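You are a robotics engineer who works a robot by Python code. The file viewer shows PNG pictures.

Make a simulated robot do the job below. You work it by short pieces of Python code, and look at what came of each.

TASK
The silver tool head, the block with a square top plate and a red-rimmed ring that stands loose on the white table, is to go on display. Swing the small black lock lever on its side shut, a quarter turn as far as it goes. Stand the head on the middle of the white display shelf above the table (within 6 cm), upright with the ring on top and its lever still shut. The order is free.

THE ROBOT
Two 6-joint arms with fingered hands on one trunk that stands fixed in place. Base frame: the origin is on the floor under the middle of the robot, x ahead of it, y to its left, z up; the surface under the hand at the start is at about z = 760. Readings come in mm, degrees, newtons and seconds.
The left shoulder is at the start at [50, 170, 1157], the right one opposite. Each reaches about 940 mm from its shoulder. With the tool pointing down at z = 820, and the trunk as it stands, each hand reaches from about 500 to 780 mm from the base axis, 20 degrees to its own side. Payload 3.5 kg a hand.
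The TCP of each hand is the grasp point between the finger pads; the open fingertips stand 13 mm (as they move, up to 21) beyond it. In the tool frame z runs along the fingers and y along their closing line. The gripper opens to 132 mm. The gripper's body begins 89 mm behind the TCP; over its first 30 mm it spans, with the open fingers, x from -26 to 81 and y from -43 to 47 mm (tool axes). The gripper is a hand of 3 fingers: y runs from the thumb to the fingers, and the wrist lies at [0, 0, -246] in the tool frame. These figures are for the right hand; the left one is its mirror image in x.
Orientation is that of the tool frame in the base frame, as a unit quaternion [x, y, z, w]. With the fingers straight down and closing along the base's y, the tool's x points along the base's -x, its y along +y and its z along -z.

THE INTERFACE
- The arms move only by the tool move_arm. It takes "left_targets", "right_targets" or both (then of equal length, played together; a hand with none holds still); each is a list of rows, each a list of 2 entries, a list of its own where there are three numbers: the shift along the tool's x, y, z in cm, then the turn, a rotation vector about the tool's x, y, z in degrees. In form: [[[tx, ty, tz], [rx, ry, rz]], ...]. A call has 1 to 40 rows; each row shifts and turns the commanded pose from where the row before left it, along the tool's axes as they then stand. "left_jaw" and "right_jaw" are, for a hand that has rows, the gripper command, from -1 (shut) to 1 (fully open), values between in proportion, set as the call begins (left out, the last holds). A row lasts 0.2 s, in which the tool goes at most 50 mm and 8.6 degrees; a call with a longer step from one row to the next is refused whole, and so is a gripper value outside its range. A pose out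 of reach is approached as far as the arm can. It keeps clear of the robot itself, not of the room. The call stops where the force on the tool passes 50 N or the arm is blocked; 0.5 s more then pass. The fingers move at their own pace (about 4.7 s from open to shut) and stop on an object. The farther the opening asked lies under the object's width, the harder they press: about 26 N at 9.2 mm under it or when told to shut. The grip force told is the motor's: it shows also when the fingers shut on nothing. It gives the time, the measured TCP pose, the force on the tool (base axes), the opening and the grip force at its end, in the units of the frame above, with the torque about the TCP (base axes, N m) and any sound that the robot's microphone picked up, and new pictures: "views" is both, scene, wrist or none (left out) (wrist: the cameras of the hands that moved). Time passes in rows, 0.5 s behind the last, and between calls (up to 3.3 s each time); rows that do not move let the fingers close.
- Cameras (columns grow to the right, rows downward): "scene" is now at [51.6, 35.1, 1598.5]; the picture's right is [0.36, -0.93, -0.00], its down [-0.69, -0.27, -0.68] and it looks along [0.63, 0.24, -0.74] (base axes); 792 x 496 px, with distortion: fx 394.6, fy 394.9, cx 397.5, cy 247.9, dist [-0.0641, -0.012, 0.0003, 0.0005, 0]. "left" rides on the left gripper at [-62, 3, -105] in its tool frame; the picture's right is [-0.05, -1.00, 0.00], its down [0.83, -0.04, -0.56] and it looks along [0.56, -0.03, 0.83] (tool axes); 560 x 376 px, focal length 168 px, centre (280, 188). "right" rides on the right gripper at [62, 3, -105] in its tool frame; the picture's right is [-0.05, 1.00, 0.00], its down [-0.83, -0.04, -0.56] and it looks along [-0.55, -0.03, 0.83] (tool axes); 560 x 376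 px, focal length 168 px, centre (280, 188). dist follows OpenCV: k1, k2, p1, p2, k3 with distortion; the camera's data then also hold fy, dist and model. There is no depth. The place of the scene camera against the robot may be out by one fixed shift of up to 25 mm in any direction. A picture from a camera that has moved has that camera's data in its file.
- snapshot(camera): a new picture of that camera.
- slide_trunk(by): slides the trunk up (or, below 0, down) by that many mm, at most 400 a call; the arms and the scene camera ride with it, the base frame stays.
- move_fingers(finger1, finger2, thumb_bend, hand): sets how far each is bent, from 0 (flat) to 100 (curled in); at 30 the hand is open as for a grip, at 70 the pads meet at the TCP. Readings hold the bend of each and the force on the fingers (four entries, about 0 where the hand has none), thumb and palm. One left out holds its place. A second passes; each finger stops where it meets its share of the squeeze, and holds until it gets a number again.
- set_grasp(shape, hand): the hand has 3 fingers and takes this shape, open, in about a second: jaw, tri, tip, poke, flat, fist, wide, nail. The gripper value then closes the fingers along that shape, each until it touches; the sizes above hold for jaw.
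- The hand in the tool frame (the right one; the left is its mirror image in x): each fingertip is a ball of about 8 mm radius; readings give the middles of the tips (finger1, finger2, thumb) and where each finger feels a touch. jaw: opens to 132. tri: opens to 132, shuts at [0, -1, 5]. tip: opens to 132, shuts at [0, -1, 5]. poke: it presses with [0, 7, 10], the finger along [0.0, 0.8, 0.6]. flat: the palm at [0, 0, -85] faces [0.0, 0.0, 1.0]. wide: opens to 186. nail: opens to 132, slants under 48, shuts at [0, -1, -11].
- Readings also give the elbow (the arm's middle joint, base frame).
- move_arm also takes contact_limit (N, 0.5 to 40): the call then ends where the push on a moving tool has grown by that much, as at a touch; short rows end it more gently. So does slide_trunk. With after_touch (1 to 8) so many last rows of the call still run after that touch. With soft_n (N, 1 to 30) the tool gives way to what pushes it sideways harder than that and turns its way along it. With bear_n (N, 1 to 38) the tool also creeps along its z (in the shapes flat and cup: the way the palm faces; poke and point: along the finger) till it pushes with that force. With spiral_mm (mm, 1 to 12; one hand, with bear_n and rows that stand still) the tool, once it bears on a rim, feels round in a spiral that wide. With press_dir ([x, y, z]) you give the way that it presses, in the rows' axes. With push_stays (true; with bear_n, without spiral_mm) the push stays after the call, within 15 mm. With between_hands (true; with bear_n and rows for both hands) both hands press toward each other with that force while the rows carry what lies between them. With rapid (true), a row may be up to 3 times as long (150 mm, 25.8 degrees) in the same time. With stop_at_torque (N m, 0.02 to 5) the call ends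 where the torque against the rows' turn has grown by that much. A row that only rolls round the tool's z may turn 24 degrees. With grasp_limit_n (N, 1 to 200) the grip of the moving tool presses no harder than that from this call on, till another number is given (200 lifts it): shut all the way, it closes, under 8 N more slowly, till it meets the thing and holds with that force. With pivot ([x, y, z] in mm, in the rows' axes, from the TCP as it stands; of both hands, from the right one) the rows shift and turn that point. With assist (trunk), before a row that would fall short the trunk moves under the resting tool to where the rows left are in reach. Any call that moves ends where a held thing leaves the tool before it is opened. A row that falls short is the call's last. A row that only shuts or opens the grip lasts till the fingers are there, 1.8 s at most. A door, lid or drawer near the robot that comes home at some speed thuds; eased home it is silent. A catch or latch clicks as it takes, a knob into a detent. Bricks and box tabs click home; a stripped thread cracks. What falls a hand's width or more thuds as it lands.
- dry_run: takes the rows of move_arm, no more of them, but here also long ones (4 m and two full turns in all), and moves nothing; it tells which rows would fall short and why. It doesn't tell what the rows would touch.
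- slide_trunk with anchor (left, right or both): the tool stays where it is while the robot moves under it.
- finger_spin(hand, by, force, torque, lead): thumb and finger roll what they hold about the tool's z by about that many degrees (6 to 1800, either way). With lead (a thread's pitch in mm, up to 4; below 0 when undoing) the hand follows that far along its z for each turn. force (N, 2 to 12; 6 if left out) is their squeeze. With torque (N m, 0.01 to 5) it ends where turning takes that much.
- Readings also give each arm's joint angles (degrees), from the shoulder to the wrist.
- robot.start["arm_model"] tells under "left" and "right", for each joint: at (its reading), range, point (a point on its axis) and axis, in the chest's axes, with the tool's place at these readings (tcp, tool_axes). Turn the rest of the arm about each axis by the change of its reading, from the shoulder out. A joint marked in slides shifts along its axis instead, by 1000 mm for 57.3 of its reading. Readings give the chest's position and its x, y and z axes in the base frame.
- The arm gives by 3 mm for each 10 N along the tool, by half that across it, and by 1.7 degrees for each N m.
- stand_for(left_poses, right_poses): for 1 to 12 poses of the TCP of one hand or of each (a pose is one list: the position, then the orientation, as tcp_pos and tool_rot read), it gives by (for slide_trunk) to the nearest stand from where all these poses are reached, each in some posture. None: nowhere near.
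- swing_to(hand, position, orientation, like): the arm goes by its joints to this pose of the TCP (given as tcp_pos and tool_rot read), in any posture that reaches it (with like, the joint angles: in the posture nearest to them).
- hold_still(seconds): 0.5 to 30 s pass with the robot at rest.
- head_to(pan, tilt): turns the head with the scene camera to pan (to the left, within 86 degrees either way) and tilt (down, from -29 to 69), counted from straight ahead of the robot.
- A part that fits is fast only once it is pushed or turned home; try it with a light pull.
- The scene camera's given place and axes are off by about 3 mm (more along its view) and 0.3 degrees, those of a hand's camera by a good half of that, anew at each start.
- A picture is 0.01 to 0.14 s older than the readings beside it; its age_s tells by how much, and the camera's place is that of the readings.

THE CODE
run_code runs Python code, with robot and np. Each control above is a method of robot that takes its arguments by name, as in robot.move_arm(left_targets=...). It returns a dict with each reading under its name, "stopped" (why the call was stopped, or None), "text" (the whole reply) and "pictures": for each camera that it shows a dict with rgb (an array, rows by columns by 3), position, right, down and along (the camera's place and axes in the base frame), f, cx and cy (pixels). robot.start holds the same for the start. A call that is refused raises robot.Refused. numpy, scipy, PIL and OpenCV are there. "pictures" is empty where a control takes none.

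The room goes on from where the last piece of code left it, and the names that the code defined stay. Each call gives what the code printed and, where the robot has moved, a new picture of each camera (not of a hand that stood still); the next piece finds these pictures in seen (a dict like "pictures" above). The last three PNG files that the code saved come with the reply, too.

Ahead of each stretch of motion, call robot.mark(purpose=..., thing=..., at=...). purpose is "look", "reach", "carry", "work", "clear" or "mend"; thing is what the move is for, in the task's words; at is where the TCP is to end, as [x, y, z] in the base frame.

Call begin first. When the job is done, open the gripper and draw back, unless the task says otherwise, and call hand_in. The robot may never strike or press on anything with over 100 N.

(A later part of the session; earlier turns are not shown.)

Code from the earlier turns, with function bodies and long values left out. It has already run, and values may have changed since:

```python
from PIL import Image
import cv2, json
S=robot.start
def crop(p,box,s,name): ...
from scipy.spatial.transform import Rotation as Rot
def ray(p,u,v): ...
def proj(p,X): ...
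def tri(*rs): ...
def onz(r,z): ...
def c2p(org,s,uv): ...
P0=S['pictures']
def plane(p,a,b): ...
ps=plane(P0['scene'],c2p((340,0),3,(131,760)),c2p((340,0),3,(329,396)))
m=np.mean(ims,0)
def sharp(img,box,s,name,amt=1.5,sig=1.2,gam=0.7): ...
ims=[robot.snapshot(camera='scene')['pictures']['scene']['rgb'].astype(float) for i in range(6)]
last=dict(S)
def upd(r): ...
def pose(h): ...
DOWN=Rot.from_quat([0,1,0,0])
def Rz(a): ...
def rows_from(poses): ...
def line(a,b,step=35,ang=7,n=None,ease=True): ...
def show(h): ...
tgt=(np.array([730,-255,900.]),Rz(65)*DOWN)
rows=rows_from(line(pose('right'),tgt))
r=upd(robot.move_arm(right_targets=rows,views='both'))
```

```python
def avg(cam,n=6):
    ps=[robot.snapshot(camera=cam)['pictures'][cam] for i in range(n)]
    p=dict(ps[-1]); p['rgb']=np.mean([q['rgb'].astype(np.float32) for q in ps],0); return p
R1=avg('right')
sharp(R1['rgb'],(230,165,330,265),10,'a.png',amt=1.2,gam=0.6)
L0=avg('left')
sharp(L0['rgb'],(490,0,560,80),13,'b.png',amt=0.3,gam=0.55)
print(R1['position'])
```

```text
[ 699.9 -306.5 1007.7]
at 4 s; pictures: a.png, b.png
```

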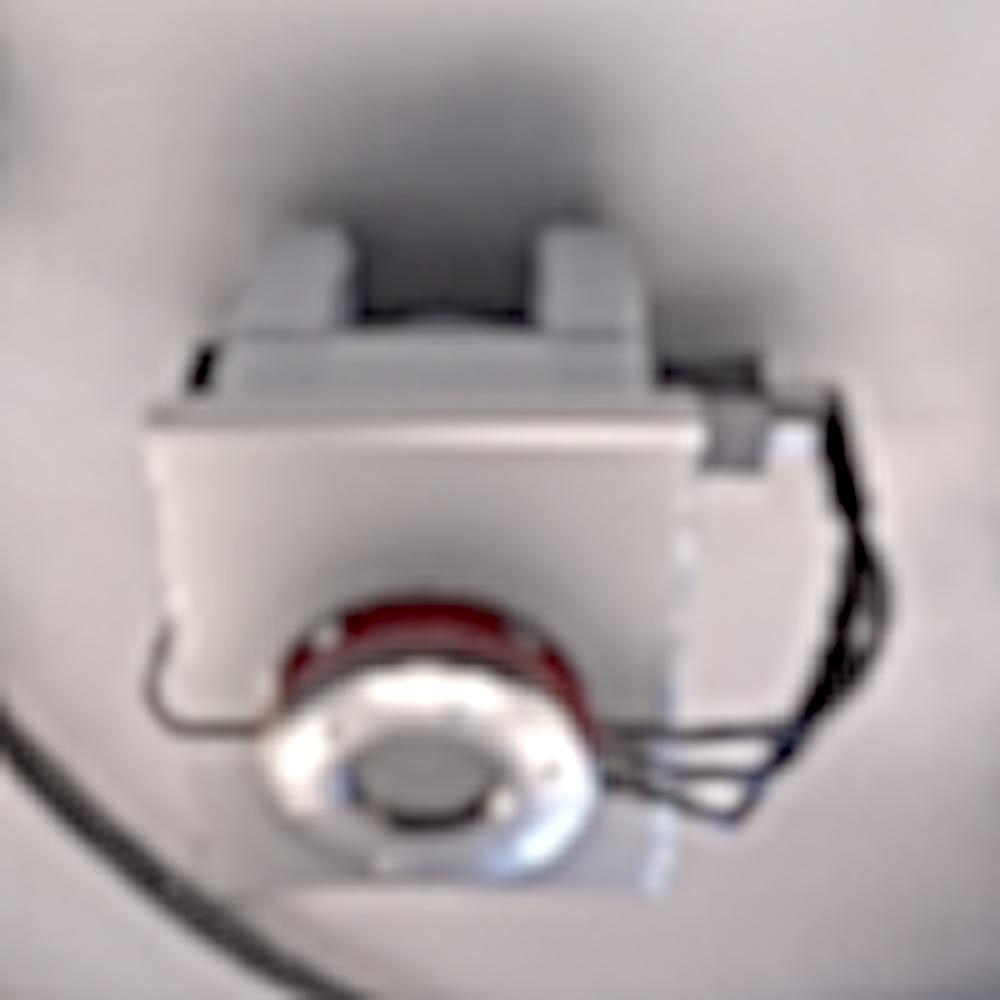

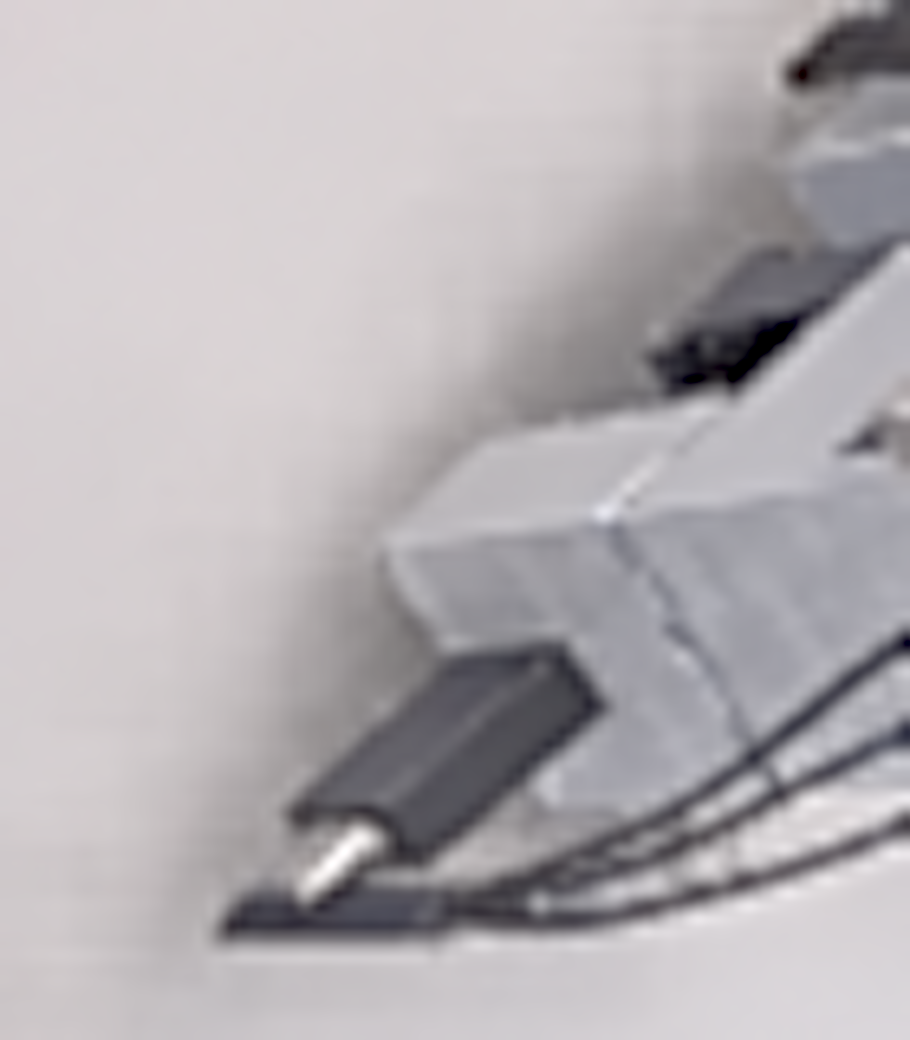

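```python
r0=lambda q: ray(P0['right'],*c2p((255,115),10,q))
r1=lambda q: ray(R1,*c2p((230,165),10,q))
l0=lambda q: ray(L0,*c2p((490,0),13,q))
s0=lambda q: ray(P0['scene'],*c2p((520,225),10,q))
pts={}
for k,rs in {'NR':[r0((283,312)),r1((705,425))],'FR':[r0((155,590)),r1((145,420))],'NL':[r0((678,490)),r1((663,890))],'FL':[r0((515,738)),r1((205,885))],'ring':[r0((420,575)),r1((425,775))],
  'barbot':[r0((520,178)),r1((830,392)),l0((225,920))],'pin':[r1((790,435)),l0((340,862))],'legNR':[r0((330,240)),r1((615,226))],'far':[r1((205,355)),l0((795,72))]}.items():
    pts[k],e=tri(*rs); print(k,pts[k],np.round(e,1))
for q in [(545,225),(615,228),(290,230),(340,228)]: print(q,onz(r1(q),760))
for q in [(385,550),(495,435),(795,175),(860,95)]: print(q,onz(l0(q),760))
for k in ['NR','FR','NL','FL','ring']:
    print(k,(proj(P0['scene'],pts[k])[0]-(520,225)+.5)*10)
```

```text
NR [ 745.1 -166.   836.1] [0.2 0.2]
FR [ 812.9 -199.4  832.7] [0. 0.]
NL [791.5 -78.4 836.9] [0.3 0.3]
FL [ 859.1 -112.9  835.3] [0.8 0.8]
ring [ 802.4 -138.   851.7] [0.4 0.4]
barbot [ 739.9 -108.2  770.4] [1.9 1.1 2.7]
pin [ 748.7 -111.2  780.2] [1.5 1.5]
legNR [ 757.7 -153.   758.2] [2.9 2.9]
far [ 853.5 -149.3  736.6] [0.5 0.5]
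(545, 225) [ 771.1 -159.2  760. ]
(615, 228) [ 760.4 -152.9  760. ]
(290, 230) [ 811.7 -179.3  760. ]
(340, 228) [ 803.6 -175.5  760. ]
(385, 550) [ 791.5 -107.8  760. ]
(495, 435) [ 805.6 -113.5  760. ]
(795, 175) [ 835.7 -133.2  760. ]
(860, 95) [ 844.2 -134.9  760. ]
NR [569.7 608.1]
FR [716.9 453.7]
NL [235.2 373.2]
FL [395.5 231.5]
ring [493.4 369. ]
at 4 s; pictures: none, as the robot has not moved
```

```python
HC=np.array([802.1,-139.2,0]); HR=Rz(-27.3)
H=lambda q: HR.apply(q)+HC
Hi=lambda X: HR.inv().apply(np.array(X)-HC)
for q in [(210,345),(195,392),(150,680)]:
    print(q,[Hi(onz(r1(q),z)) for z in (765,780,800,820)])
for k in pts: print(k,Hi(pts[k]))
box=np.array([H([x,y,z]) for x in(-45,45) for y in (-50,60) for z in (760,850)])
pl,Rl=pose('left')
for a in (10,15,20,25,30,40):
    Q=Rz(a); p=dict(L0); p['position']=pl+Q.apply(L0['position']-pl)
    for k in('right','down','along'): p[k]=Q.apply(L0[k])
    uv=proj(p,box); print(a,uv.min(0),uv.max(0))
```

```text
(210, 345) [array([ 42.8,  -9.5, 765. ]), array([ 39.2, -21. , 780. ]), array([ 34.6, -36.3, 800. ]), array([ 29.9, -51.6, 820. ])]
(195, 392) [array([ 46.7,   1.5, 765. ]), array([ 43. , -10.7, 780. ]), array([ 38. , -26.9, 800. ]), array([ 33. , -43.1, 820. ])]
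(150, 680) [array([ 65.1,  79.8, 765. ]), array([ 60.2,  62.8, 780. ]), array([ 53.7,  40.1, 800. ]), array([ 47.2,  17.4, 820. ])]
NR [-38.3 -50.  836.1]
FR [ 37.2 -48.6 832.7]
NL [-37.3  49.2 836.9]
FL [ 38.6  49.5 835.3]
ring [ -0.3   1.2 851.7]
barbot [-69.5  -1.  770.4]
pin [-60.3   0.4 780.2]
legNR [-33.1 -32.6 758.2]
far [ 50.3  14.6 736.6]
10 [479.9  42.6] [599.1 127.8]
15 [469.6  75.8] [572.6 149.3]
20 [459.1  99. ] [550.6 167.9]
25 [448.3 119.4] [530.6 183.9]
30 [437.5 137.4] [511.7 197.7]
40 [413.  167.4] [476.4 220. ]
at 4 s; pictures: none, as the robot has not moved
```

```python
robot.mark(purpose='look',thing='lock lever on the tool head',at=pl.tolist())
r=upd(robot.move_arm(left_targets=rows_from(line(pose('left'),(pl,Rz(18)*Rl),n=3)),views='wrist')); show('left')
L1=avg('left',10)
sharp(L1['rgb'],(460,80,560,170),11,'a.png',amt=0.3,gam=0.6)
```

```text
left stopped None t 4.7 {'tcp_pos': [645.6, 386.9, 1118.9], 'tool_rot': [-0.157, 0.988, 0.0, 0.001], 'wrist_force': [-0.2, 0.2, 0.6], 'ft_torque': [-0.02, -0.02, 0.01], 'grip_width': 132.0, 'finger_force': 0.1, 'shape': 'jaw', 'bend': [30.0, 30.0, 30.0], 'finger forces': [0.0, 0.0, 0.0, 0.1, 0.0, 0.0], 'fingertips': [[-11.4, 74.2, 4.6], [11.5, 73.9, 5.1], [0.5, -74.9, 3.7]], 'joint angles': [20.1, 108.4, 0.0, 14.1, 0.0, -108.2, 87.9], 'elbow': [554.3, 352.3, 1334.7]}
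at 5 s; pictures: scene, left, a.png
```

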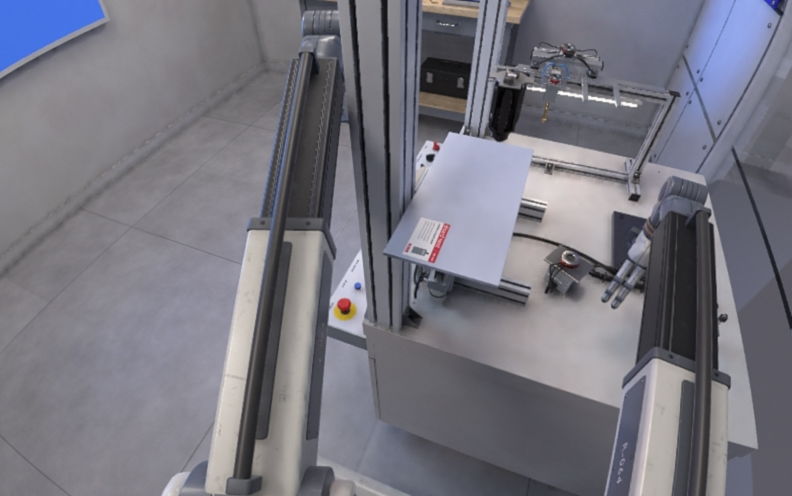

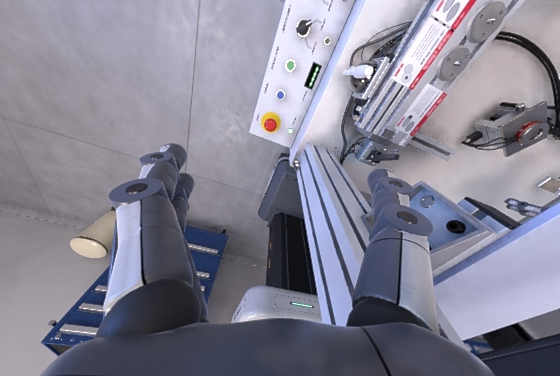

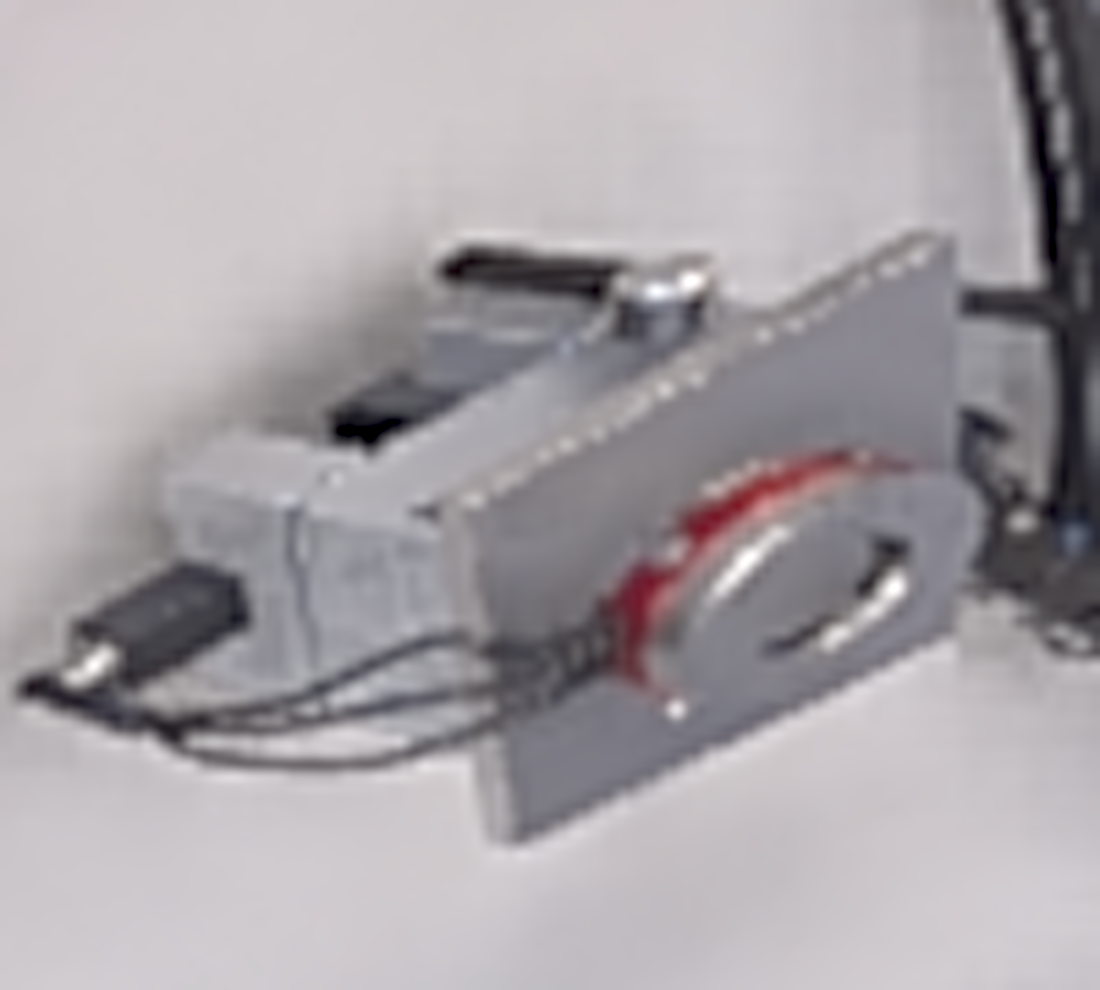

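```python
l1=lambda q: ray(L1,*c2p((460,80),11,q))
obs={'NL':(472,512),'FL':(955,238),'FR':(955,635),'NR':(520,843),'ring':(825,595),'barbot':(22,688),'pin':(92,666)}
for k,q in obs.items():
    print(k,q,(proj(L1,pts[k])[0]-(460,80)+.5)*11)
allr={'NR':[r0((283,312)),r1((705,425))],'FR':[r0((155,590)),r1((145,420))],'NL':[r0((678,490)),r1((663,890))],'FL':[r0((515,738)),r1((205,885))],'ring':[r0((420,575)),r1((425,775))],'barbot':[r0((520,178)),r1((830,392))],'pin':[r1((790,435))]}
for k in allr:
    X,e=tri(*allr[k],l1(obs[k])); print(k,Hi(X),np.round(e,1))
def ony(r,y):
    o,d=r; o=Hi(o); d=HR.inv().apply(d); return o+d*(y-o[1])/d[1]
for n,q in dict(pivout=(662,280),pivin=(660,325),tip=(440,268),legbot=(165,485),legtop=(300,505),legin=(240,440),farleg=(430,330),farlegtop=(565,347),corner=(610,315),spot=(425,512)).items():
    print(n,[ony(l1(q),y) for y in (25,30,35,40,45)])
sharp(np.rot90(L1['rgb'][85:165,460:560]).copy(),(0,0,80,100),11,'a.png',amt=0.0,gam=0.8)
```

```text
NL (472, 512) [431.7 513.8]
FL (955, 238) [918.5 232. ]
FR (955, 635) [900.6 624.7]
NR (520, 843) [476.8 857.7]
ring (825, 595) [770.6 591. ]
barbot (22, 688) [  9.1 692.8]
pin (92, 666) [ 86.8 677. ]
NR [-36.6 -49.8 837.6] [2.  2.2 4.1]
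FR [ 36.6 -50.4 837.8] [2.2 2.  3. ]
NL [-36.4  47.7 839.5] [1.9 1.2 2.6]
FL [ 38.3  47.7 838.1] [2.  0.9 1.9]
ring [  0.1  -0.6 855.4] [2.4 1.6 3.2]
barbot [-69.7  -1.3 770.8] [1.9 1.1 2.4]
pin [-60.1   1.3 779.4] [1.9 1.9]
pivout [array([ 44.6,  25. , 787.2]), array([ 39.9,  30. , 792.4]), array([ 35.3,  35. , 797.7]), array([ 30.7,  40. , 802.9]), array([ 26.1,  45. , 808.1])]
pivin [array([ 33.8,  25. , 798.3]), array([ 29.3,  30. , 803.4]), array([ 24.8,  35. , 808.5]), array([ 20.3,  40. , 813.6]), array([ 15.8,  45. , 818.8])]
tip [array([ 40.8,  25. , 747.9]), array([ 36.3,  30. , 753.6]), array([ 31.7,  35. , 759.3]), array([ 27.1,  40. , 765. ]), array([ 22.5,  45. , 770.8])]
legbot [array([-26.4,  25. , 763.5]), array([-30.2,  30. , 769.1]), array([-34. ,  35. , 774.6]), array([-37.7,  40. , 780.1]), array([-41.5,  45. , 785.7])]
legtop [array([-23.5,  25. , 791.5]), array([-27.3,  30. , 796.7]), array([-31.1,  35. , 801.9]), array([-34.9,  40. , 807.1]), array([-38.7,  45. , 812.3])]
legin [array([-11.2,  25. , 763.4]), array([-15.2,  30. , 768.9]), array([-19.1,  35. , 774.4]), array([-23.1,  40. , 779.9]), array([-27. ,  45. , 785.5])]
farleg [array([ 24.6,  25. , 764. ]), array([ 20.3,  30. , 769.6]), array([ 15.9,  35. , 775.1]), array([ 11.5,  40. , 780.6]), array([  7.1,  45. , 786.1])]
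farlegtop [array([ 25.4,  25. , 790. ]), array([ 21. ,  30. , 795.2]), array([ 16.6,  35. , 800.4]), array([ 12.3,  40. , 805.7]), array([  7.9,  45. , 810.9])]
corner [array([ 34.6,  25. , 788.5]), array([ 30.1,  30. , 793.7]), array([ 25.6,  35. , 798.9]), array([ 21.1,  40. , 804.1]), array([ 16.6,  45. , 809.4])]
spot [array([-18.6,  25. , 811.8]), array([-22.4,  30. , 816.8]), array([-26.3,  35. , 821.7]), array([-30.1,  40. , 826.7]), array([-34. ,  45. , 831.6])]
at 5 s; pictures: a.png
```

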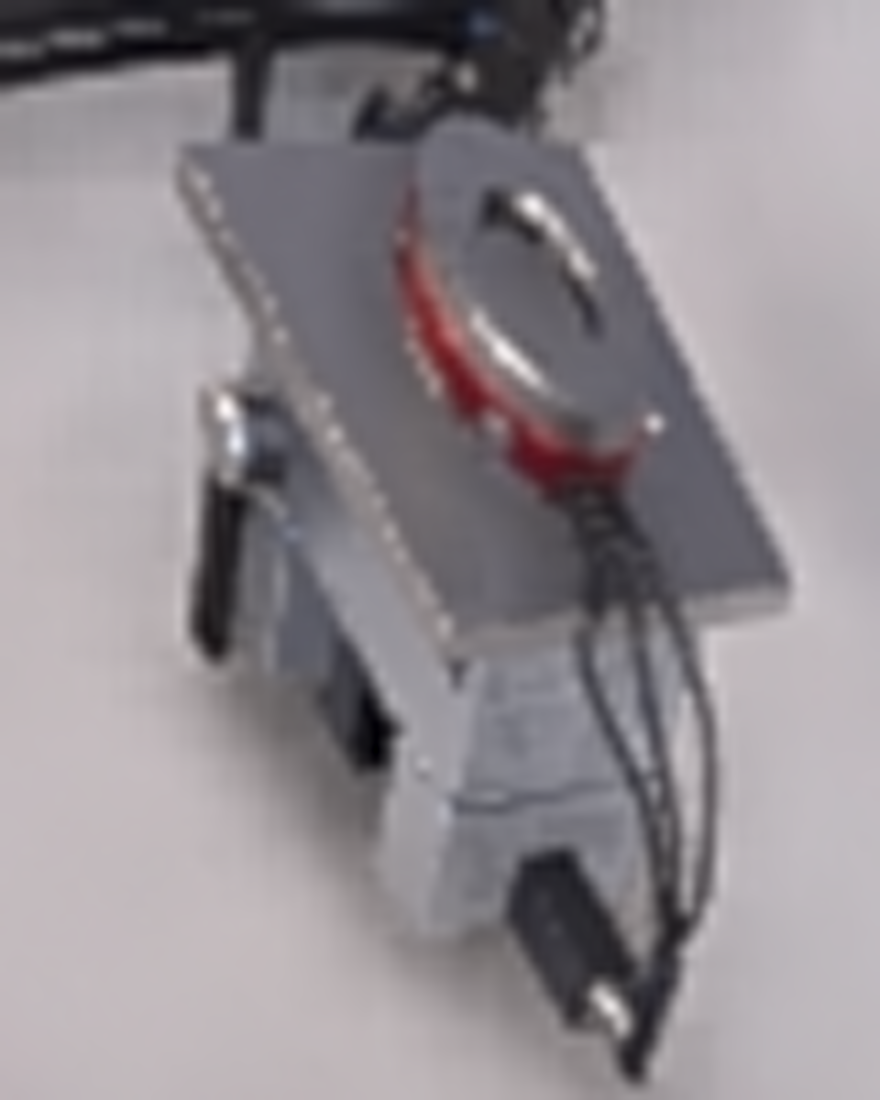

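```python
def tool_pt(p,h,uv,x):
    o,d=ray(p,*uv); t,R=pose(h); o=R.inv().apply(o-t); d=R.inv().apply(d); return o+d*(x-o[0])/d[0]
for uv in [(401,156),(428,187)]: print('R finger',tool_pt(R1,'right',uv,21.5))
for uv in [(168,181),(153,216)]: print('R thumb',tool_pt(R1,'right',uv,10))
for uv in [(156,157),(131,190)]: print('L finger',tool_pt(L1,'left',uv,-21.5))
for uv in [(395,184),(407,217)]: print('L thumb',tool_pt(L1,'left',uv,-10))
# post and bracket
def onx(r,x): o,d=r; return o+d*(x-o[0])/d[0]
def onY(r,y): o,d=r; return o+d*(y-o[1])/d[1]
lb=lambda q: ray(P0['left'],*c2p((280,100),4,q))
for q in [(150,128),(285,135),(135,240)]: print('post base',onz(lb(q),765))
for q in [(648,595),(805,600),(500,325)]: print('bracket on post',q,onx(lb(q),588))
for q in [(692,143),(1120,275),(945,152)]: print('bracket',q,[onY(lb(q),y) for y in (205,215)])
sharp(L1['rgb'],(270,110,560,376),4,'a.png',amt=0,gam=0.9)
```

```text
R finger [ 21.5  68.3 -21.4]
R finger [ 21.5  61.1 -51.3]
R thumb [ 10.  -67.1 -17.4]
R thumb [ 10.  -55.9 -49.3]
L finger [-21.5  67.2 -20.4]
L finger [-21.5  58.1 -51. ]
L thumb [-10.  -70.2 -17.9]
L thumb [-10.  -58.7 -47.3]
post base [588.7 284.5 765. ]
post base [588.7 192.9 765. ]
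post base [507.7 281.4 765. ]
bracket on post (648, 595) [ 588.   241.3 1128.5]
bracket on post (805, 600) [ 588.   205.4 1128.4]
bracket on post (500, 325) [ 588.   200.  1010.4]
bracket (692, 143) [array([ 664.2,  205. , 1043.4]), array([ 666.5,  215. , 1053. ])]
bracket (1120, 275) [array([ 666.2,  205. , 1123.6]), array([ 668.4,  215. , 1128.9])]
bracket (945, 152) [array([ 676.7,  205. , 1091.7]), array([ 678.3,  215. , 1098.8])]
at 5 s; pictures: a.png
```

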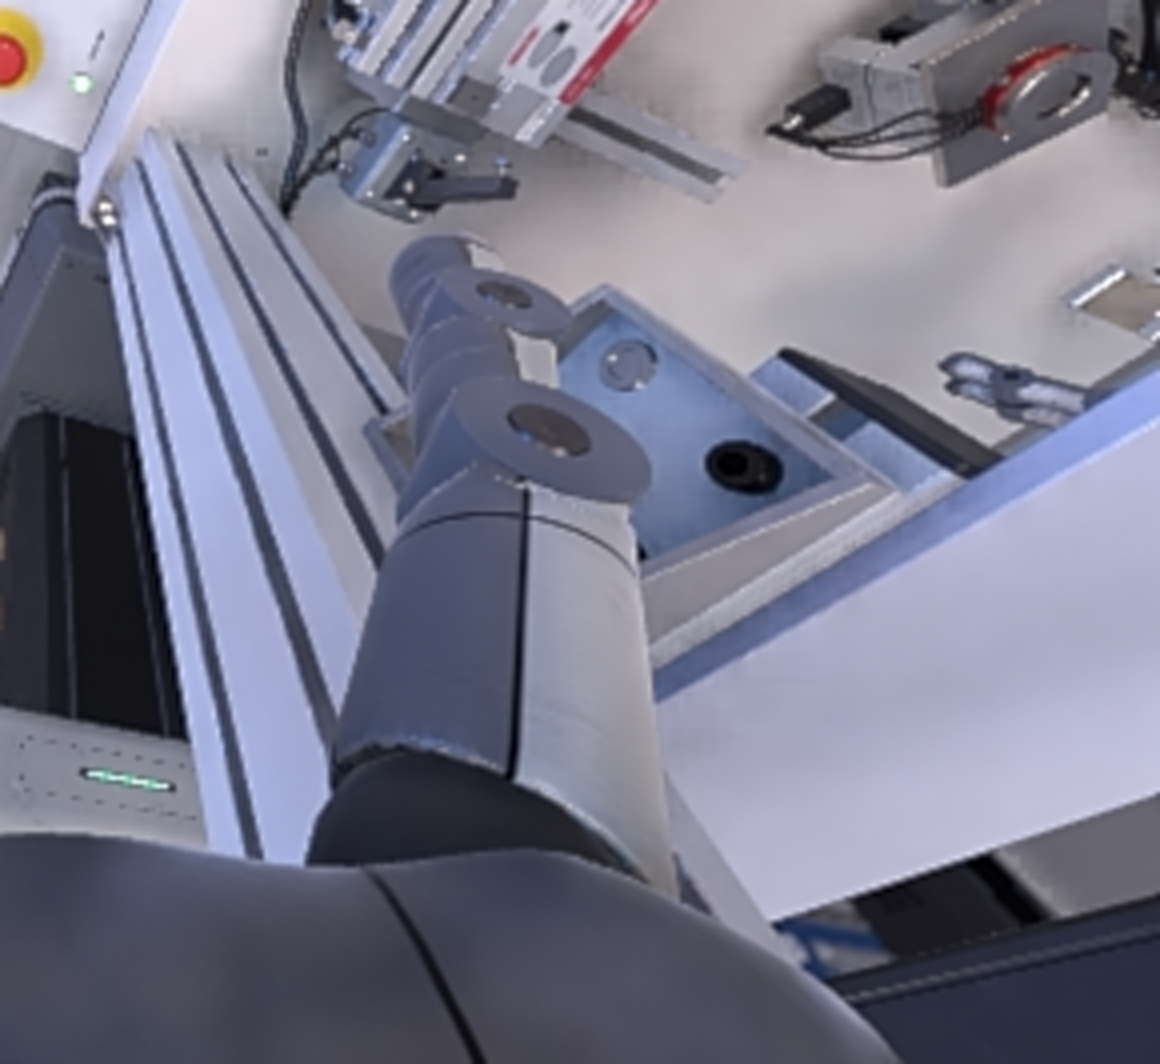

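```python
from scipy.optimize import least_squares
AM=S['arm_model']
def fk(h,q):
    m=AM[h]; T=np.eye(4); out=[]
    for i in range(7):
        ax=np.array(m['axis'][i]); p=np.array(m['point'][i]); d=q[i]-m['at'][i]; A=np.eye(4)
        if m['slides'][i]: A[:3,3]=ax*d*1000/57.3
        elif np.linalg.norm(ax)>0:
            Rm=Rot.from_rotvec(ax/np.linalg.norm(ax)*np.radians(d)).as_matrix(); A[:3,:3]=Rm; A[:3,3]=p-Rm@p
        T=T@A; out.append(T[:3,:3]@p+T[:3,3])
    C=np.array(last['chest axes']).T; c=np.array(last['chest position'])
    return C@(T[:3,:3]@m['tcp']+T[:3,3])+c, Rot.from_matrix(C@T[:3,:3]@np.array(m['tool_axes']).T), [C@o+c for o in out]
def ik(h,P,q0=None):
    q0=np.array(last[h+'_joint angles'] if q0 is None else q0,float); idx=[0,1,3,4,5,6]
    def f(x):
        q=q0.copy(); q[idx]=x; p,R,_=fk(h,q); return np.r_[p-P[0],200*(R.inv()*P[1]).as_rotvec()]
    s=least_squares(f,q0[idx]); q=q0.copy(); q[idx]=s.x; return q
print(fk('right',last['right_joint angles'])[0],fk('left',last['left_joint angles'])[0])
def Rgrasp(yaw,tilt=20): return Rz(yaw)*Rot.from_euler('y',-tilt,degrees=True)*DOWN
G=(np.array([802.1,-139.2,833.5]),Rgrasp(-27.3)); print(G[1].apply([0,0,1]))
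PG=(G[0]-G[1].apply([0,0,55]),G[1])
print('pregrasp',PG[0],ik('right',PG,[0,90,0,14,0,-80,-60,]),'grasp',ik('right',G,[0,90,0,14,0,-80,-60,]))
print('shelf',ik('right',(np.array([628,120,1207.]),Rgrasp(10)),[0,90,0,14,0,-80,-60,]),ik('right',(np.array([628,120,1260.]),Rgrasp(10)),[0,90,0,14,0,-80,-60,]))
def Rleft(az,tilt,roll):
    z=np.array([np.cos(np.radians(az))*np.cos(np.radians(tilt)),np.sin(np.radians(az))*np.cos(np.radians(tilt)),-np.sin(np.radians(tilt))])
    y=np.array([-np.sin(np.radians(az)),np.cos(np.radians(az)),0]); x=np.cross(y,z)
    return Rot.from_matrix(np.stack([x,y,z],1))*Rz(roll)
RL=Rleft(-80,10,10); print(RL.as_matrix().round(2).tolist())
for hp in [(40,44,14),(-6,44,30),(40,90,30)]:
    tip=Rz(10).apply(hp)+[628,120,1139]; P=(tip-RL.apply([0,-61,10]),RL); q=ik('left',P,[21,95,0,14,70,-100,-10]); print(tip,P[0],q,fk('left',q)[2][5])
path=line(pose('right'),PG,ang=8)
n=len(path)-1
path=[(p+np.array([0,0,14*np.sin(np.pi*i/n)]),R) for i,(p,R) in enumerate(path)]
for p,R in path: print([Hi(p+R.apply(t)) for t in last['right_fingertips']])
print(robot.dry_run(right_targets=rows_from(path))['text'])
```

```text
[ 727.6 -253.5  904.7] [ 644.3  388.6 1121. ]
[ 0.3 -0.2 -0.9]
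pregrasp [ 785.4 -130.6  885.2] [ -6.7  86.5   0.   14.1 -11.7 -70.1 -53.6] grasp [ -5.8  82.3   0.   15.3 -11.8 -65.8 -53.6]
shelf [-29.  116.4   0.   12.2  -6.4 -97.4 -72.9] [ -29.   120.6    0.    13.6   -6.5 -101.5  -73.4]
[[0.14, 0.98, 0.17], [0.2, 0.14, -0.97], [-0.97, 0.17, -0.17]]
[ 659.8  170.3 1153. ] [ 717.5  188.6 1165.2] [  22.3   94.3    0.    14.8   80.7 -102.8   -7.8] [ 675.3  427.6 1207.9]
[ 614.5  162.3 1169. ] [ 672.2  180.6 1181.2] [  23.2   96.     0.    12.3   81.2 -104.    -6.2] [ 630.   419.6 1223.9]
[ 651.8  215.6 1169. ] [ 709.5  233.9 1181.2] [  26.1   95.6    0.    15.5   81.2 -106.7   -7.1] [ 667.3  472.9 1223.9]
[array([ -84.2, -149.8,  896.1]), array([ -84.8, -125.8,  896.1]), array([  63.8, -131. ,  898.3])]
[array([ -85. , -141.7,  897.6]), array([ -84.5, -117.8,  897.8]), array([  63.7, -130.4,  901.1])]
[array([ -85.9, -130.5,  898.5]), array([ -83.7, -106.6,  899.1]), array([  63.2, -129.7,  903.9])]
[array([ -86.4, -116.6,  898.9]), array([-82.2, -93. , 899.9]), array([  62. , -128.8,  906.4])]
[array([ -86.3, -100.4,  898.8]), array([-79.7, -77.4, 900.3]), array([  60. , -127.7,  908.4])]
[array([-85.3, -82.5, 898.3]), array([-76.2, -60.4, 900.4]), array([  56.9, -126.2,  909.9])]
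[array([-83.1, -63.5, 897.4]), array([-71.5, -42.7, 900.1]), array([  52.5, -124.2,  910.6])]
[array([-79.7, -44.1, 896.1]), array([-65.6, -25. , 899.6]), array([  46.9, -121.7,  910.6])]
[array([-75.1, -24.8, 894.6]), array([-58.8,  -7.7, 898.8]), array([  40.1, -118.3,  909.7])]
[array([-69.5,  -6.2, 892.8]), array([-51.2,   8.5, 897.8]), array([  32.4, -114.1,  907.9])]
[array([-63.1,  11.1, 890.9]), array([-43.2,  23.3, 896.5]), array([  24.1, -109. ,  905.4])]
[array([-56.2,  26.8, 888.7]), array([-35.1,  36.4, 895. ]), array([  15.6, -103.2,  902.2])]
[array([-49.3,  40.5, 886.4]), array([-27.4,  47.6, 893.3]), array([  7.3, -97. , 898.5])]
[array([-42.7,  52.2, 884. ]), array([-20.3,  56.8, 891.4]), array([ -0.5, -90.5, 894.4])]
[array([-36.8,  61.6, 881.5]), array([-14.2,  64.2, 889.2]), array([ -7.3, -84.4, 890.1])]
[array([-31.9,  68.8, 878.9]), array([ -9.3,  69.7, 886.9]), array([-12.8, -79. , 886. ])]
[array([-28.4,  73.7, 876.2]), array([ -5.9,  73.4, 884.4]), array([-16.8, -74.9, 882.1])]
every row is in reach
right fingertips at the last pose, as now bent (base frame): [[809.0, -61.0, 877.0], [829.0, -71.0, 885.0], [751.0, -198.0, 882.0]]
at 5 s; pictures: scene
```

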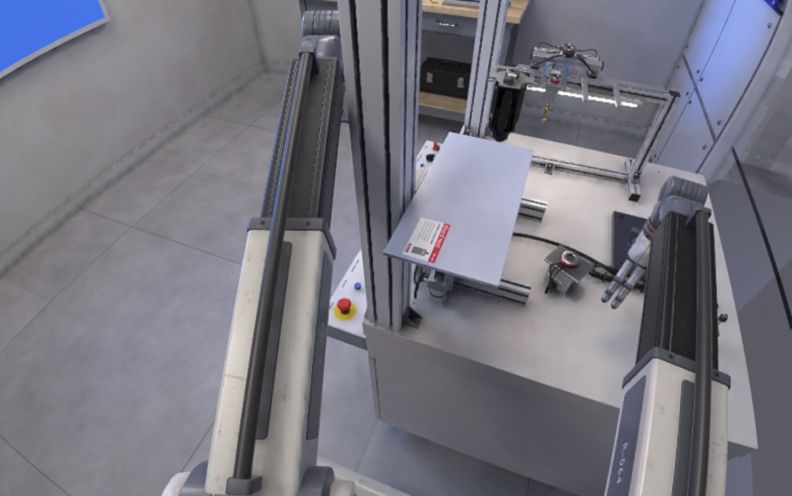

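```python
robot.mark(purpose='reach',thing='silver tool head',at=G[0].tolist())
r=upd(robot.move_arm(right_targets=rows_from(line(pose('right'),PG,ang=8)))); show('right')
R2=avg('right')
def overlay(p,box,s,name,P3,amt=0.8,gam=0.8):
    sharp(p['rgb'],box,s,name,amt=amt,gam=gam)
    im=np.array(Image.open(name))
    for uv in proj(p,P3):
        q=(uv-box[:2]+.5)*s; cv2.circle(im,(int(q[0]),int(q[1])),4,(0,255,0),1)
    Image.fromarray(im).save(name)
overlay(R2,(200,110,360,260),7,'a.png',[H([x,y,837]) for x in(-38,38) for y in(-49.5,49.5)]+[H([0,0,855])])
```

```text
right stopped None t 8.3 {'tcp_pos': [784.4, -130.5, 884.6], 'tool_rot': [0.232, 0.957, -0.04, 0.167], 'wrist_force': [0.4, 0.8, 0.4], 'ft_torque': [-0.01, 0.02, -0.03], 'grip_width': 132.0, 'finger_force': 0.0, 'shape': 'jaw', 'bend': [30.0, 30.0, 30.0], 'finger forces': [0.1, 0.0, 0.0, 0.0, 0.0, 0.0], 'fingertips': [[12.1, 73.7, 5.2], [-11.9, 73.4, 5.2], [-0.8, -74.9, 3.6]], 'joint angles': [-6.7, 86.7, 0.0, 14.0, -11.6, -70.4, -53.7], 'elbow': [610.2, -104.9, 1126.4]}
at 8 s; pictures: scene, right, a.png
```

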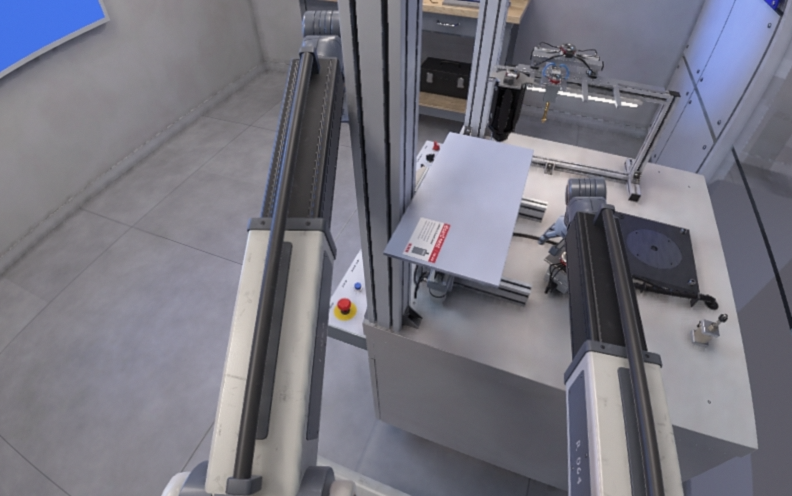

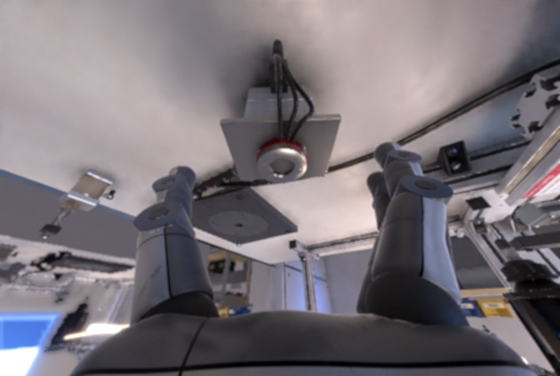

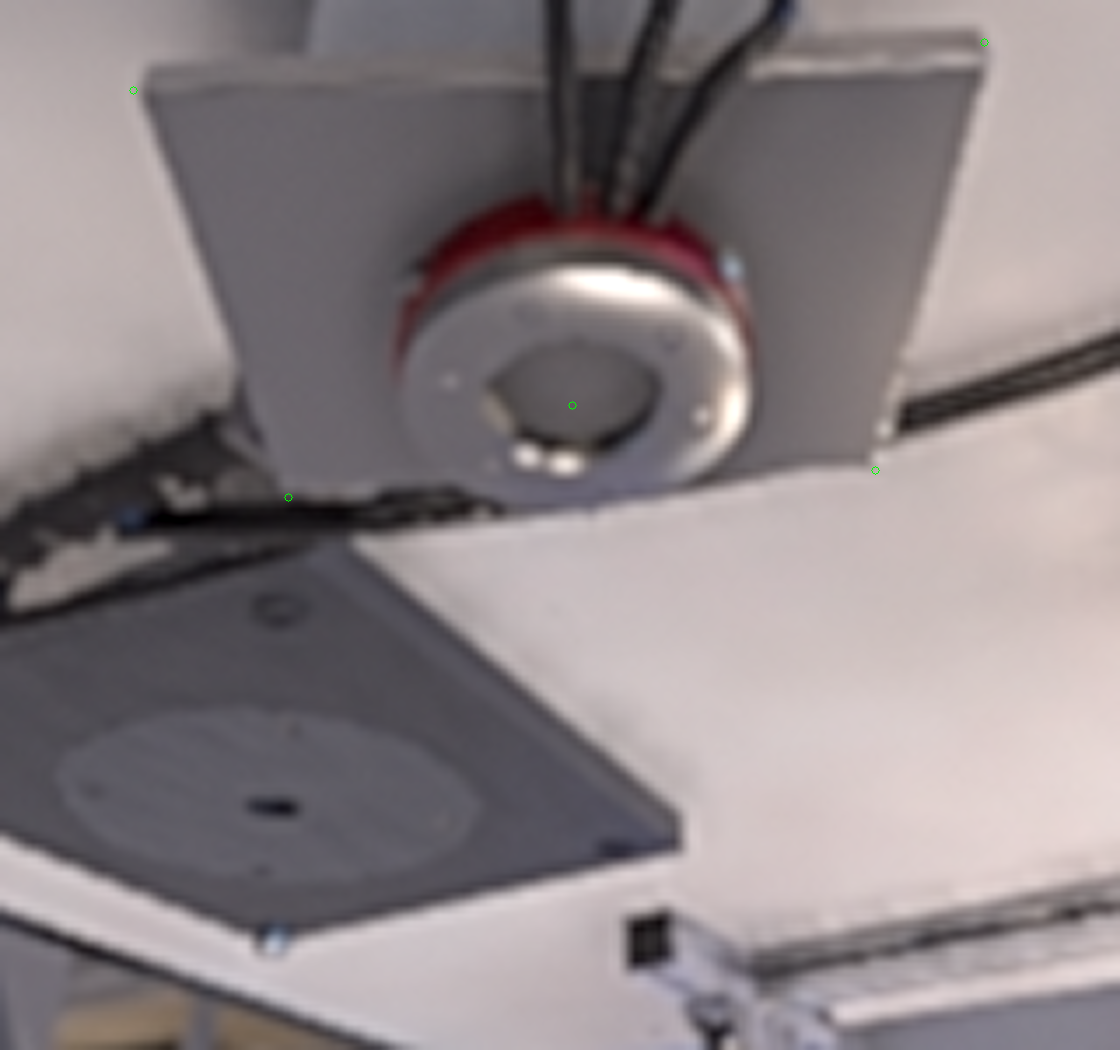

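```python
sg=[(-1,-1),(1,-1),(-1,1),(1,1)]
O=[(P0['right'],[c2p((255,115),10,q) for q in [(283,315),(155,590),(678,492),(515,738)]],0.7),
   (R1,[c2p((230,165),10,q) for q in [(705,445),(145,440),(663,890),(205,885)]],1),
   (R2,[c2p((200,110),7,q) for q in [(143,97),(283,490),(984,67),(873,456)]],1)]
def f(x):
    X=np.array([Rz(x[3]).apply([a*x[4],b*x[5],0])+x[:3] for a,b in sg])
    return np.concatenate([w*(proj(p,X)-uv).ravel() for p,uv,w in O])
s=least_squares(f,[802,-139,837,-27,38,49.5]); print(s.x,s.fun)
def g(x):
    X=np.array([Rz(x[2]).apply([a*x[3],b*x[4],0])+[x[0],x[1],s.x[2]] for a,b in sg]); return (proj(R2,X)-O[2][1]).ravel()
s2=least_squares(g,[802,-139,-27,38,49.5]); print(s2.x,s2.fun)
sharp(R2['rgb'],(210,25,350,150),8,'a.png',amt=.8,gam=.7)
```

```text
[ 802.  -139.   837.3  -28.2   36.5   49.1] [ 0.3  0.3 -0.2  0.2 -0.   0.4  0.   0.1 -0.8 -0.4  0.4 -0.4 -0.7  0.3
  1.1  0.4  0.1 -0.3  0.1 -0.2 -0.2 -0.9 -0.2  1.7]
[ 801.7 -138.8  -28.1   35.6   49.3] [ 0.1  0.4 -0.2 -0.8 -0.2 -0.5  0.2  0.9]
at 8 s; pictures: a.png
```

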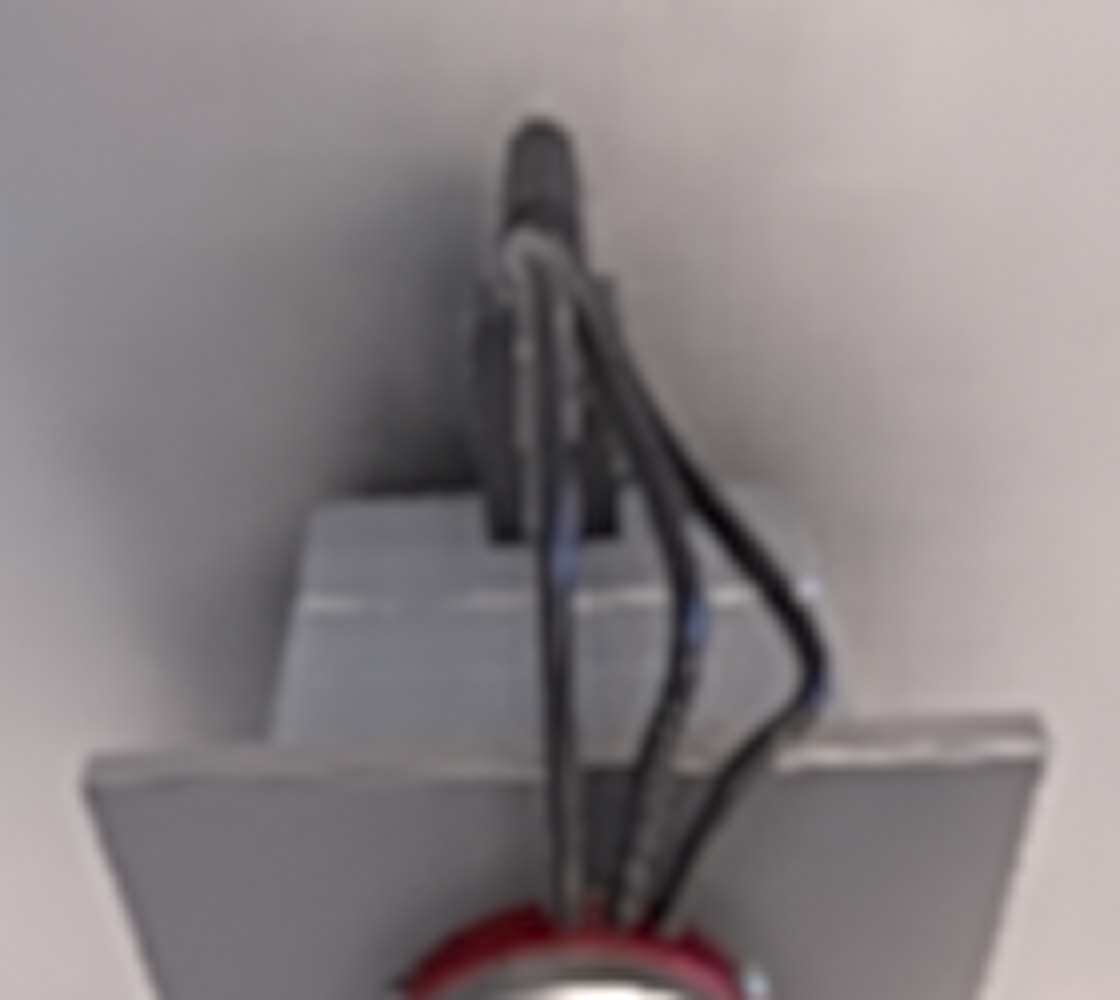

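```python
HC=np.array([801.9,-138.9,0]); HR=Rz(-28.1)
G=(H([-0.5,0.5,833]),Rgrasp(-28.1))
Z=[[0,0,0],[0,0,0]]
robot.mark(purpose='reach',thing='silver tool head',at=G[0].tolist())
r=upd(robot.move_arm(right_targets=rows_from(line(pose('right'),G,n=5)),right_jaw=0.75)); show('right')
if r['stopped'] is None and max(last['right_finger forces'])<1:
    r=upd(robot.move_arm(right_targets=[Z],right_jaw=-1)); show('right'); print(r['text'])
L2=avg('left',6)
sharp(np.rot90(L2['rgb'][70:175,460:560]).copy(),(0,0,105,100),10,'a.png',amt=0.0,gam=0.8)
```

```text
right stopped None t 9.8 {'tcp_pos': [801.1, -136.6, 835.5], 'tool_rot': [0.24, 0.955, -0.041, 0.17], 'wrist_force': [0.3, -1.2, 0.3], 'ft_torque': [0.01, -0.01, -0.01], 'grip_width': 112.2, 'finger_force': 0.1, 'shape': 'jaw', 'bend': [35.0, 35.0, 36.0], 'finger forces': [0.1, 0.0, 0.0, 0.1, 0.0, 0.0], 'fingertips': [[12.4, 65.2, 5.2], [-12.1, 64.7, 5.0], [0.0, -65.6, 3.2]], 'joint angles': [-6.0, 82.5, 0.0, 15.1, -12.0, -66.0, -52.4], 'elbow': [625.0, -109.5, 1081.3]}
right stopped None t 11.5 {'tcp_pos': [800.7, -136.9, 835.5], 'tool_rot': [0.24, 0.955, -0.043, 0.17], 'wrist_force': [-0.3, 0.1, -0.5], 'ft_torque': [-0.09, -0.01, -0.01], 'grip_width': 89.2, 'finger_force': 26.6, 'shape': 'jaw', 'bend': [44.0, 42.0, 42.0], 'finger forces': [13.1, 12.2, 0.0, 0.0, 25.8, 0.0], 'fingertips': [[12.6, 50.5, 5.0], [-12.3, 54.0, 5.1], [0.3, -57.3, 3.7]], 'joint angles': [-6.1, 82.5, 0.0, 15.1, -12.2, -66.2, -52.4], 'elbow': [625.0, -109.5, 1081.3], 'mean force': [-0.15, 0.15, -0.05], 'touch': [[11.3, 48.8, -1.7], [-12.2, 49.0, 4.3], [0.1, -52.2, 0.8]]}
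clock: 11.5
left_tcp_pos: [645.5, 386.8, 1118.7]
left_tool_rot: [-0.156, 0.988, -0.001, -0.001]
left_wrist_force: [1.0, -0.1, 0.3]
left_mean force: [-0.13, 0.03, -0.11]
left_ft_torque: [0.04, 0.01, 0.02]
left_grip_width: 132.0
left_finger_force: 0.1
left_shape: jaw
left_bend: [30.0, 30.0, 30.0]
left_finger forces: [0.0, 0.1, 0.0, 0.0, 0.0, 0.0]
left_fingertips: [[-11.4, 74.2, 4.6], [11.5, 73.9, 5.1], [0.5, -74.9, 3.7]]
left_joint angles: [20.0, 108.3, 0.0, 14.1, 0.0, -108.3, 87.9]
left_elbow: [555.9, 353.3, 1333.9]
right_tcp_pos: [800.7, -136.9, 835.5]
right_tool_rot: [0.24, 0.955, -0.043, 0.17]
right_wrist_force: [-0.3, 0.1, -0.5]
right_mean force: [-0.15, 0.15, -0.05]
right_ft_torque: [-0.09, -0.01, -0.01]
right_grip_width: 89.2
right_finger_force: 26.6
right_shape: jaw
right_bend: [44.0, 42.0, 42.0]
right_finger forces: [13.1, 12.2, 0.0, 0.0, 25.8, 0.0]
right_fingertips: [[12.6, 50.5, 5.0], [-12.3, 54.0, 5.1], [0.3, -57.3, 3.7]]
right_touch: [[11.3, 48.8, -1.7], [-12.2, 49.0, 4.3], [0.1, -52.2, 0.8]]
right_joint angles: [-6.1, 82.5, 0.0, 15.1, -12.2, -66.2, -52.4]
right_elbow: [625.0, -109.5, 1081.3]
right joints allow a turn about the tool's z of: [220.0, -120.0]
trunk travel left (down, up): [-642.0, 68.0]
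chest position: [1.4, 1.5, 1156.2]
chest axes: [[1.0, 0.0, -0.0013], [0.0, 1.0, -0.0004], [0.0013, 0.0004, 1.0]]
head pan, tilt: [21.1, 47.4]
at 12 s; pictures: scene, right, a.png
```

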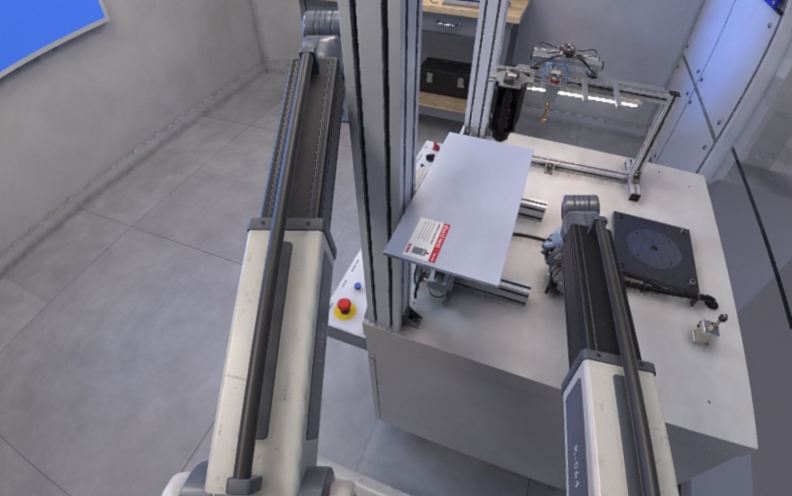

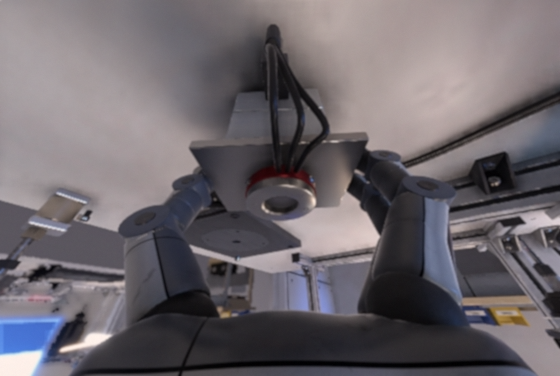

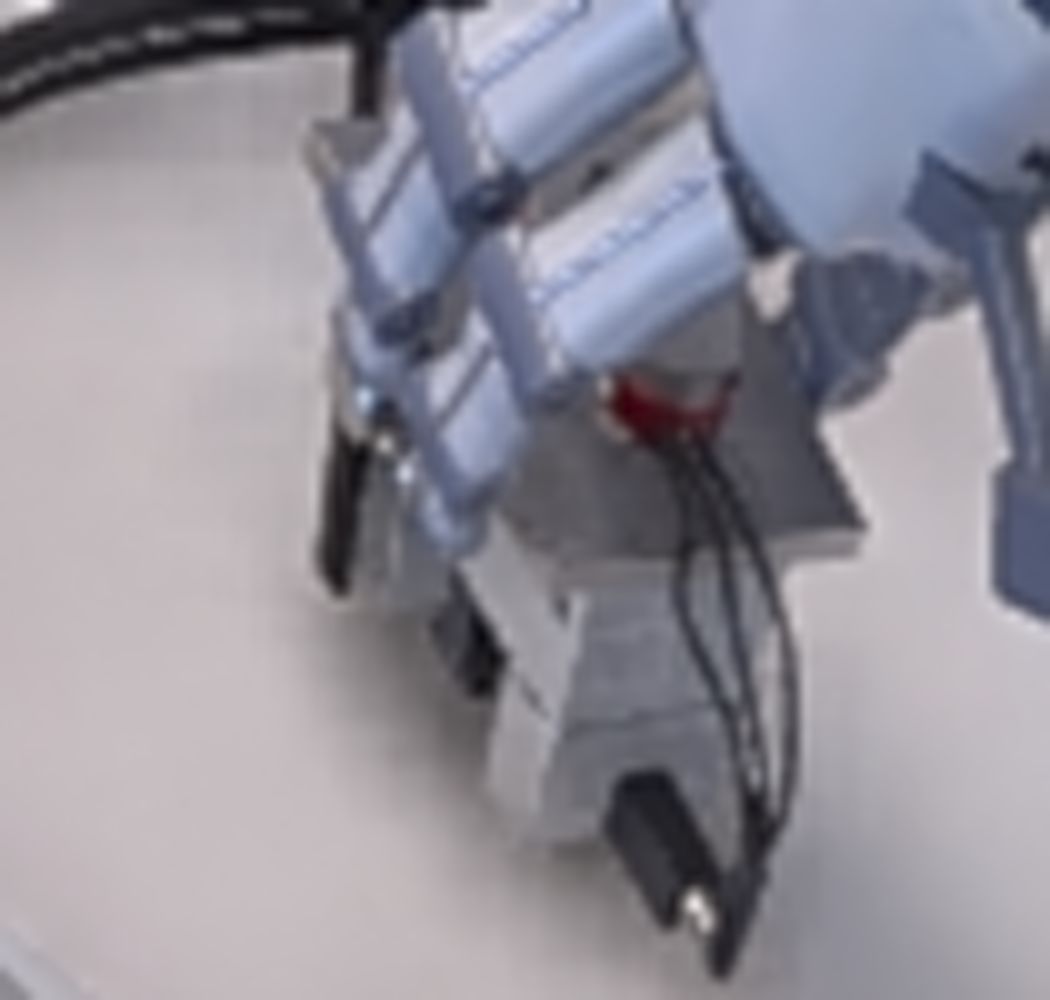

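```python
Gm=pose('right'); R3=avg('right',4)
ZT=765.0
relp=Gm[1].inv().apply(np.array([HC[0],HC[1],837.3])-Gm[0]); relR=Gm[1].inv()*HR
robot.mark(purpose='carry',thing='silver tool head',at=[626,118,1209])
r=upd(robot.move_arm(right_targets=rows_from(line(Gm,(Gm[0]+[-3,0,35],Gm[1]),n=4)))); show('right')
R4=avg('right',4)
Image.fromarray(cv2.resize(np.hstack([R3['rgb'][10:240,170:390],R4['rgb'][10:240,170:390]]),None,fx=3,fy=3,interpolation=cv2.INTER_CUBIC).clip(0,255).astype(np.uint8)).save('a.png')
```

```text
right stopped None t 12.7 {'tcp_pos': [798.7, -136.5, 871.3], 'tool_rot': [0.24, 0.955, -0.04, 0.167], 'wrist_force': [0.1, -0.3, -9.0], 'ft_torque': [0.03, 0.03, -0.04], 'grip_width': 88.7, 'finger_force': 26.2, 'shape': 'jaw', 'bend': [44.0, 42.0, 42.0], 'finger forces': [13.1, 13.1, 0.0, 0.1, 26.5, 0.1], 'fingertips': [[12.3, 50.6, 5.1], [-11.2, 53.3, 4.3], [0.3, -57.3, 3.7]], 'joint angles': [-6.1, 85.5, 0.0, 14.8, -11.8, -69.1, -53.1], 'elbow': [624.7, -108.7, 1112.8], 'mean force': [-0.15, 0.15, -0.05], 'touch': [[10.9, 48.1, -2.1], [-12.6, 47.9, 4.9], [0.1, -53.3, 0.4]]}
at 13 s; pictures: scene, right, a.png
```

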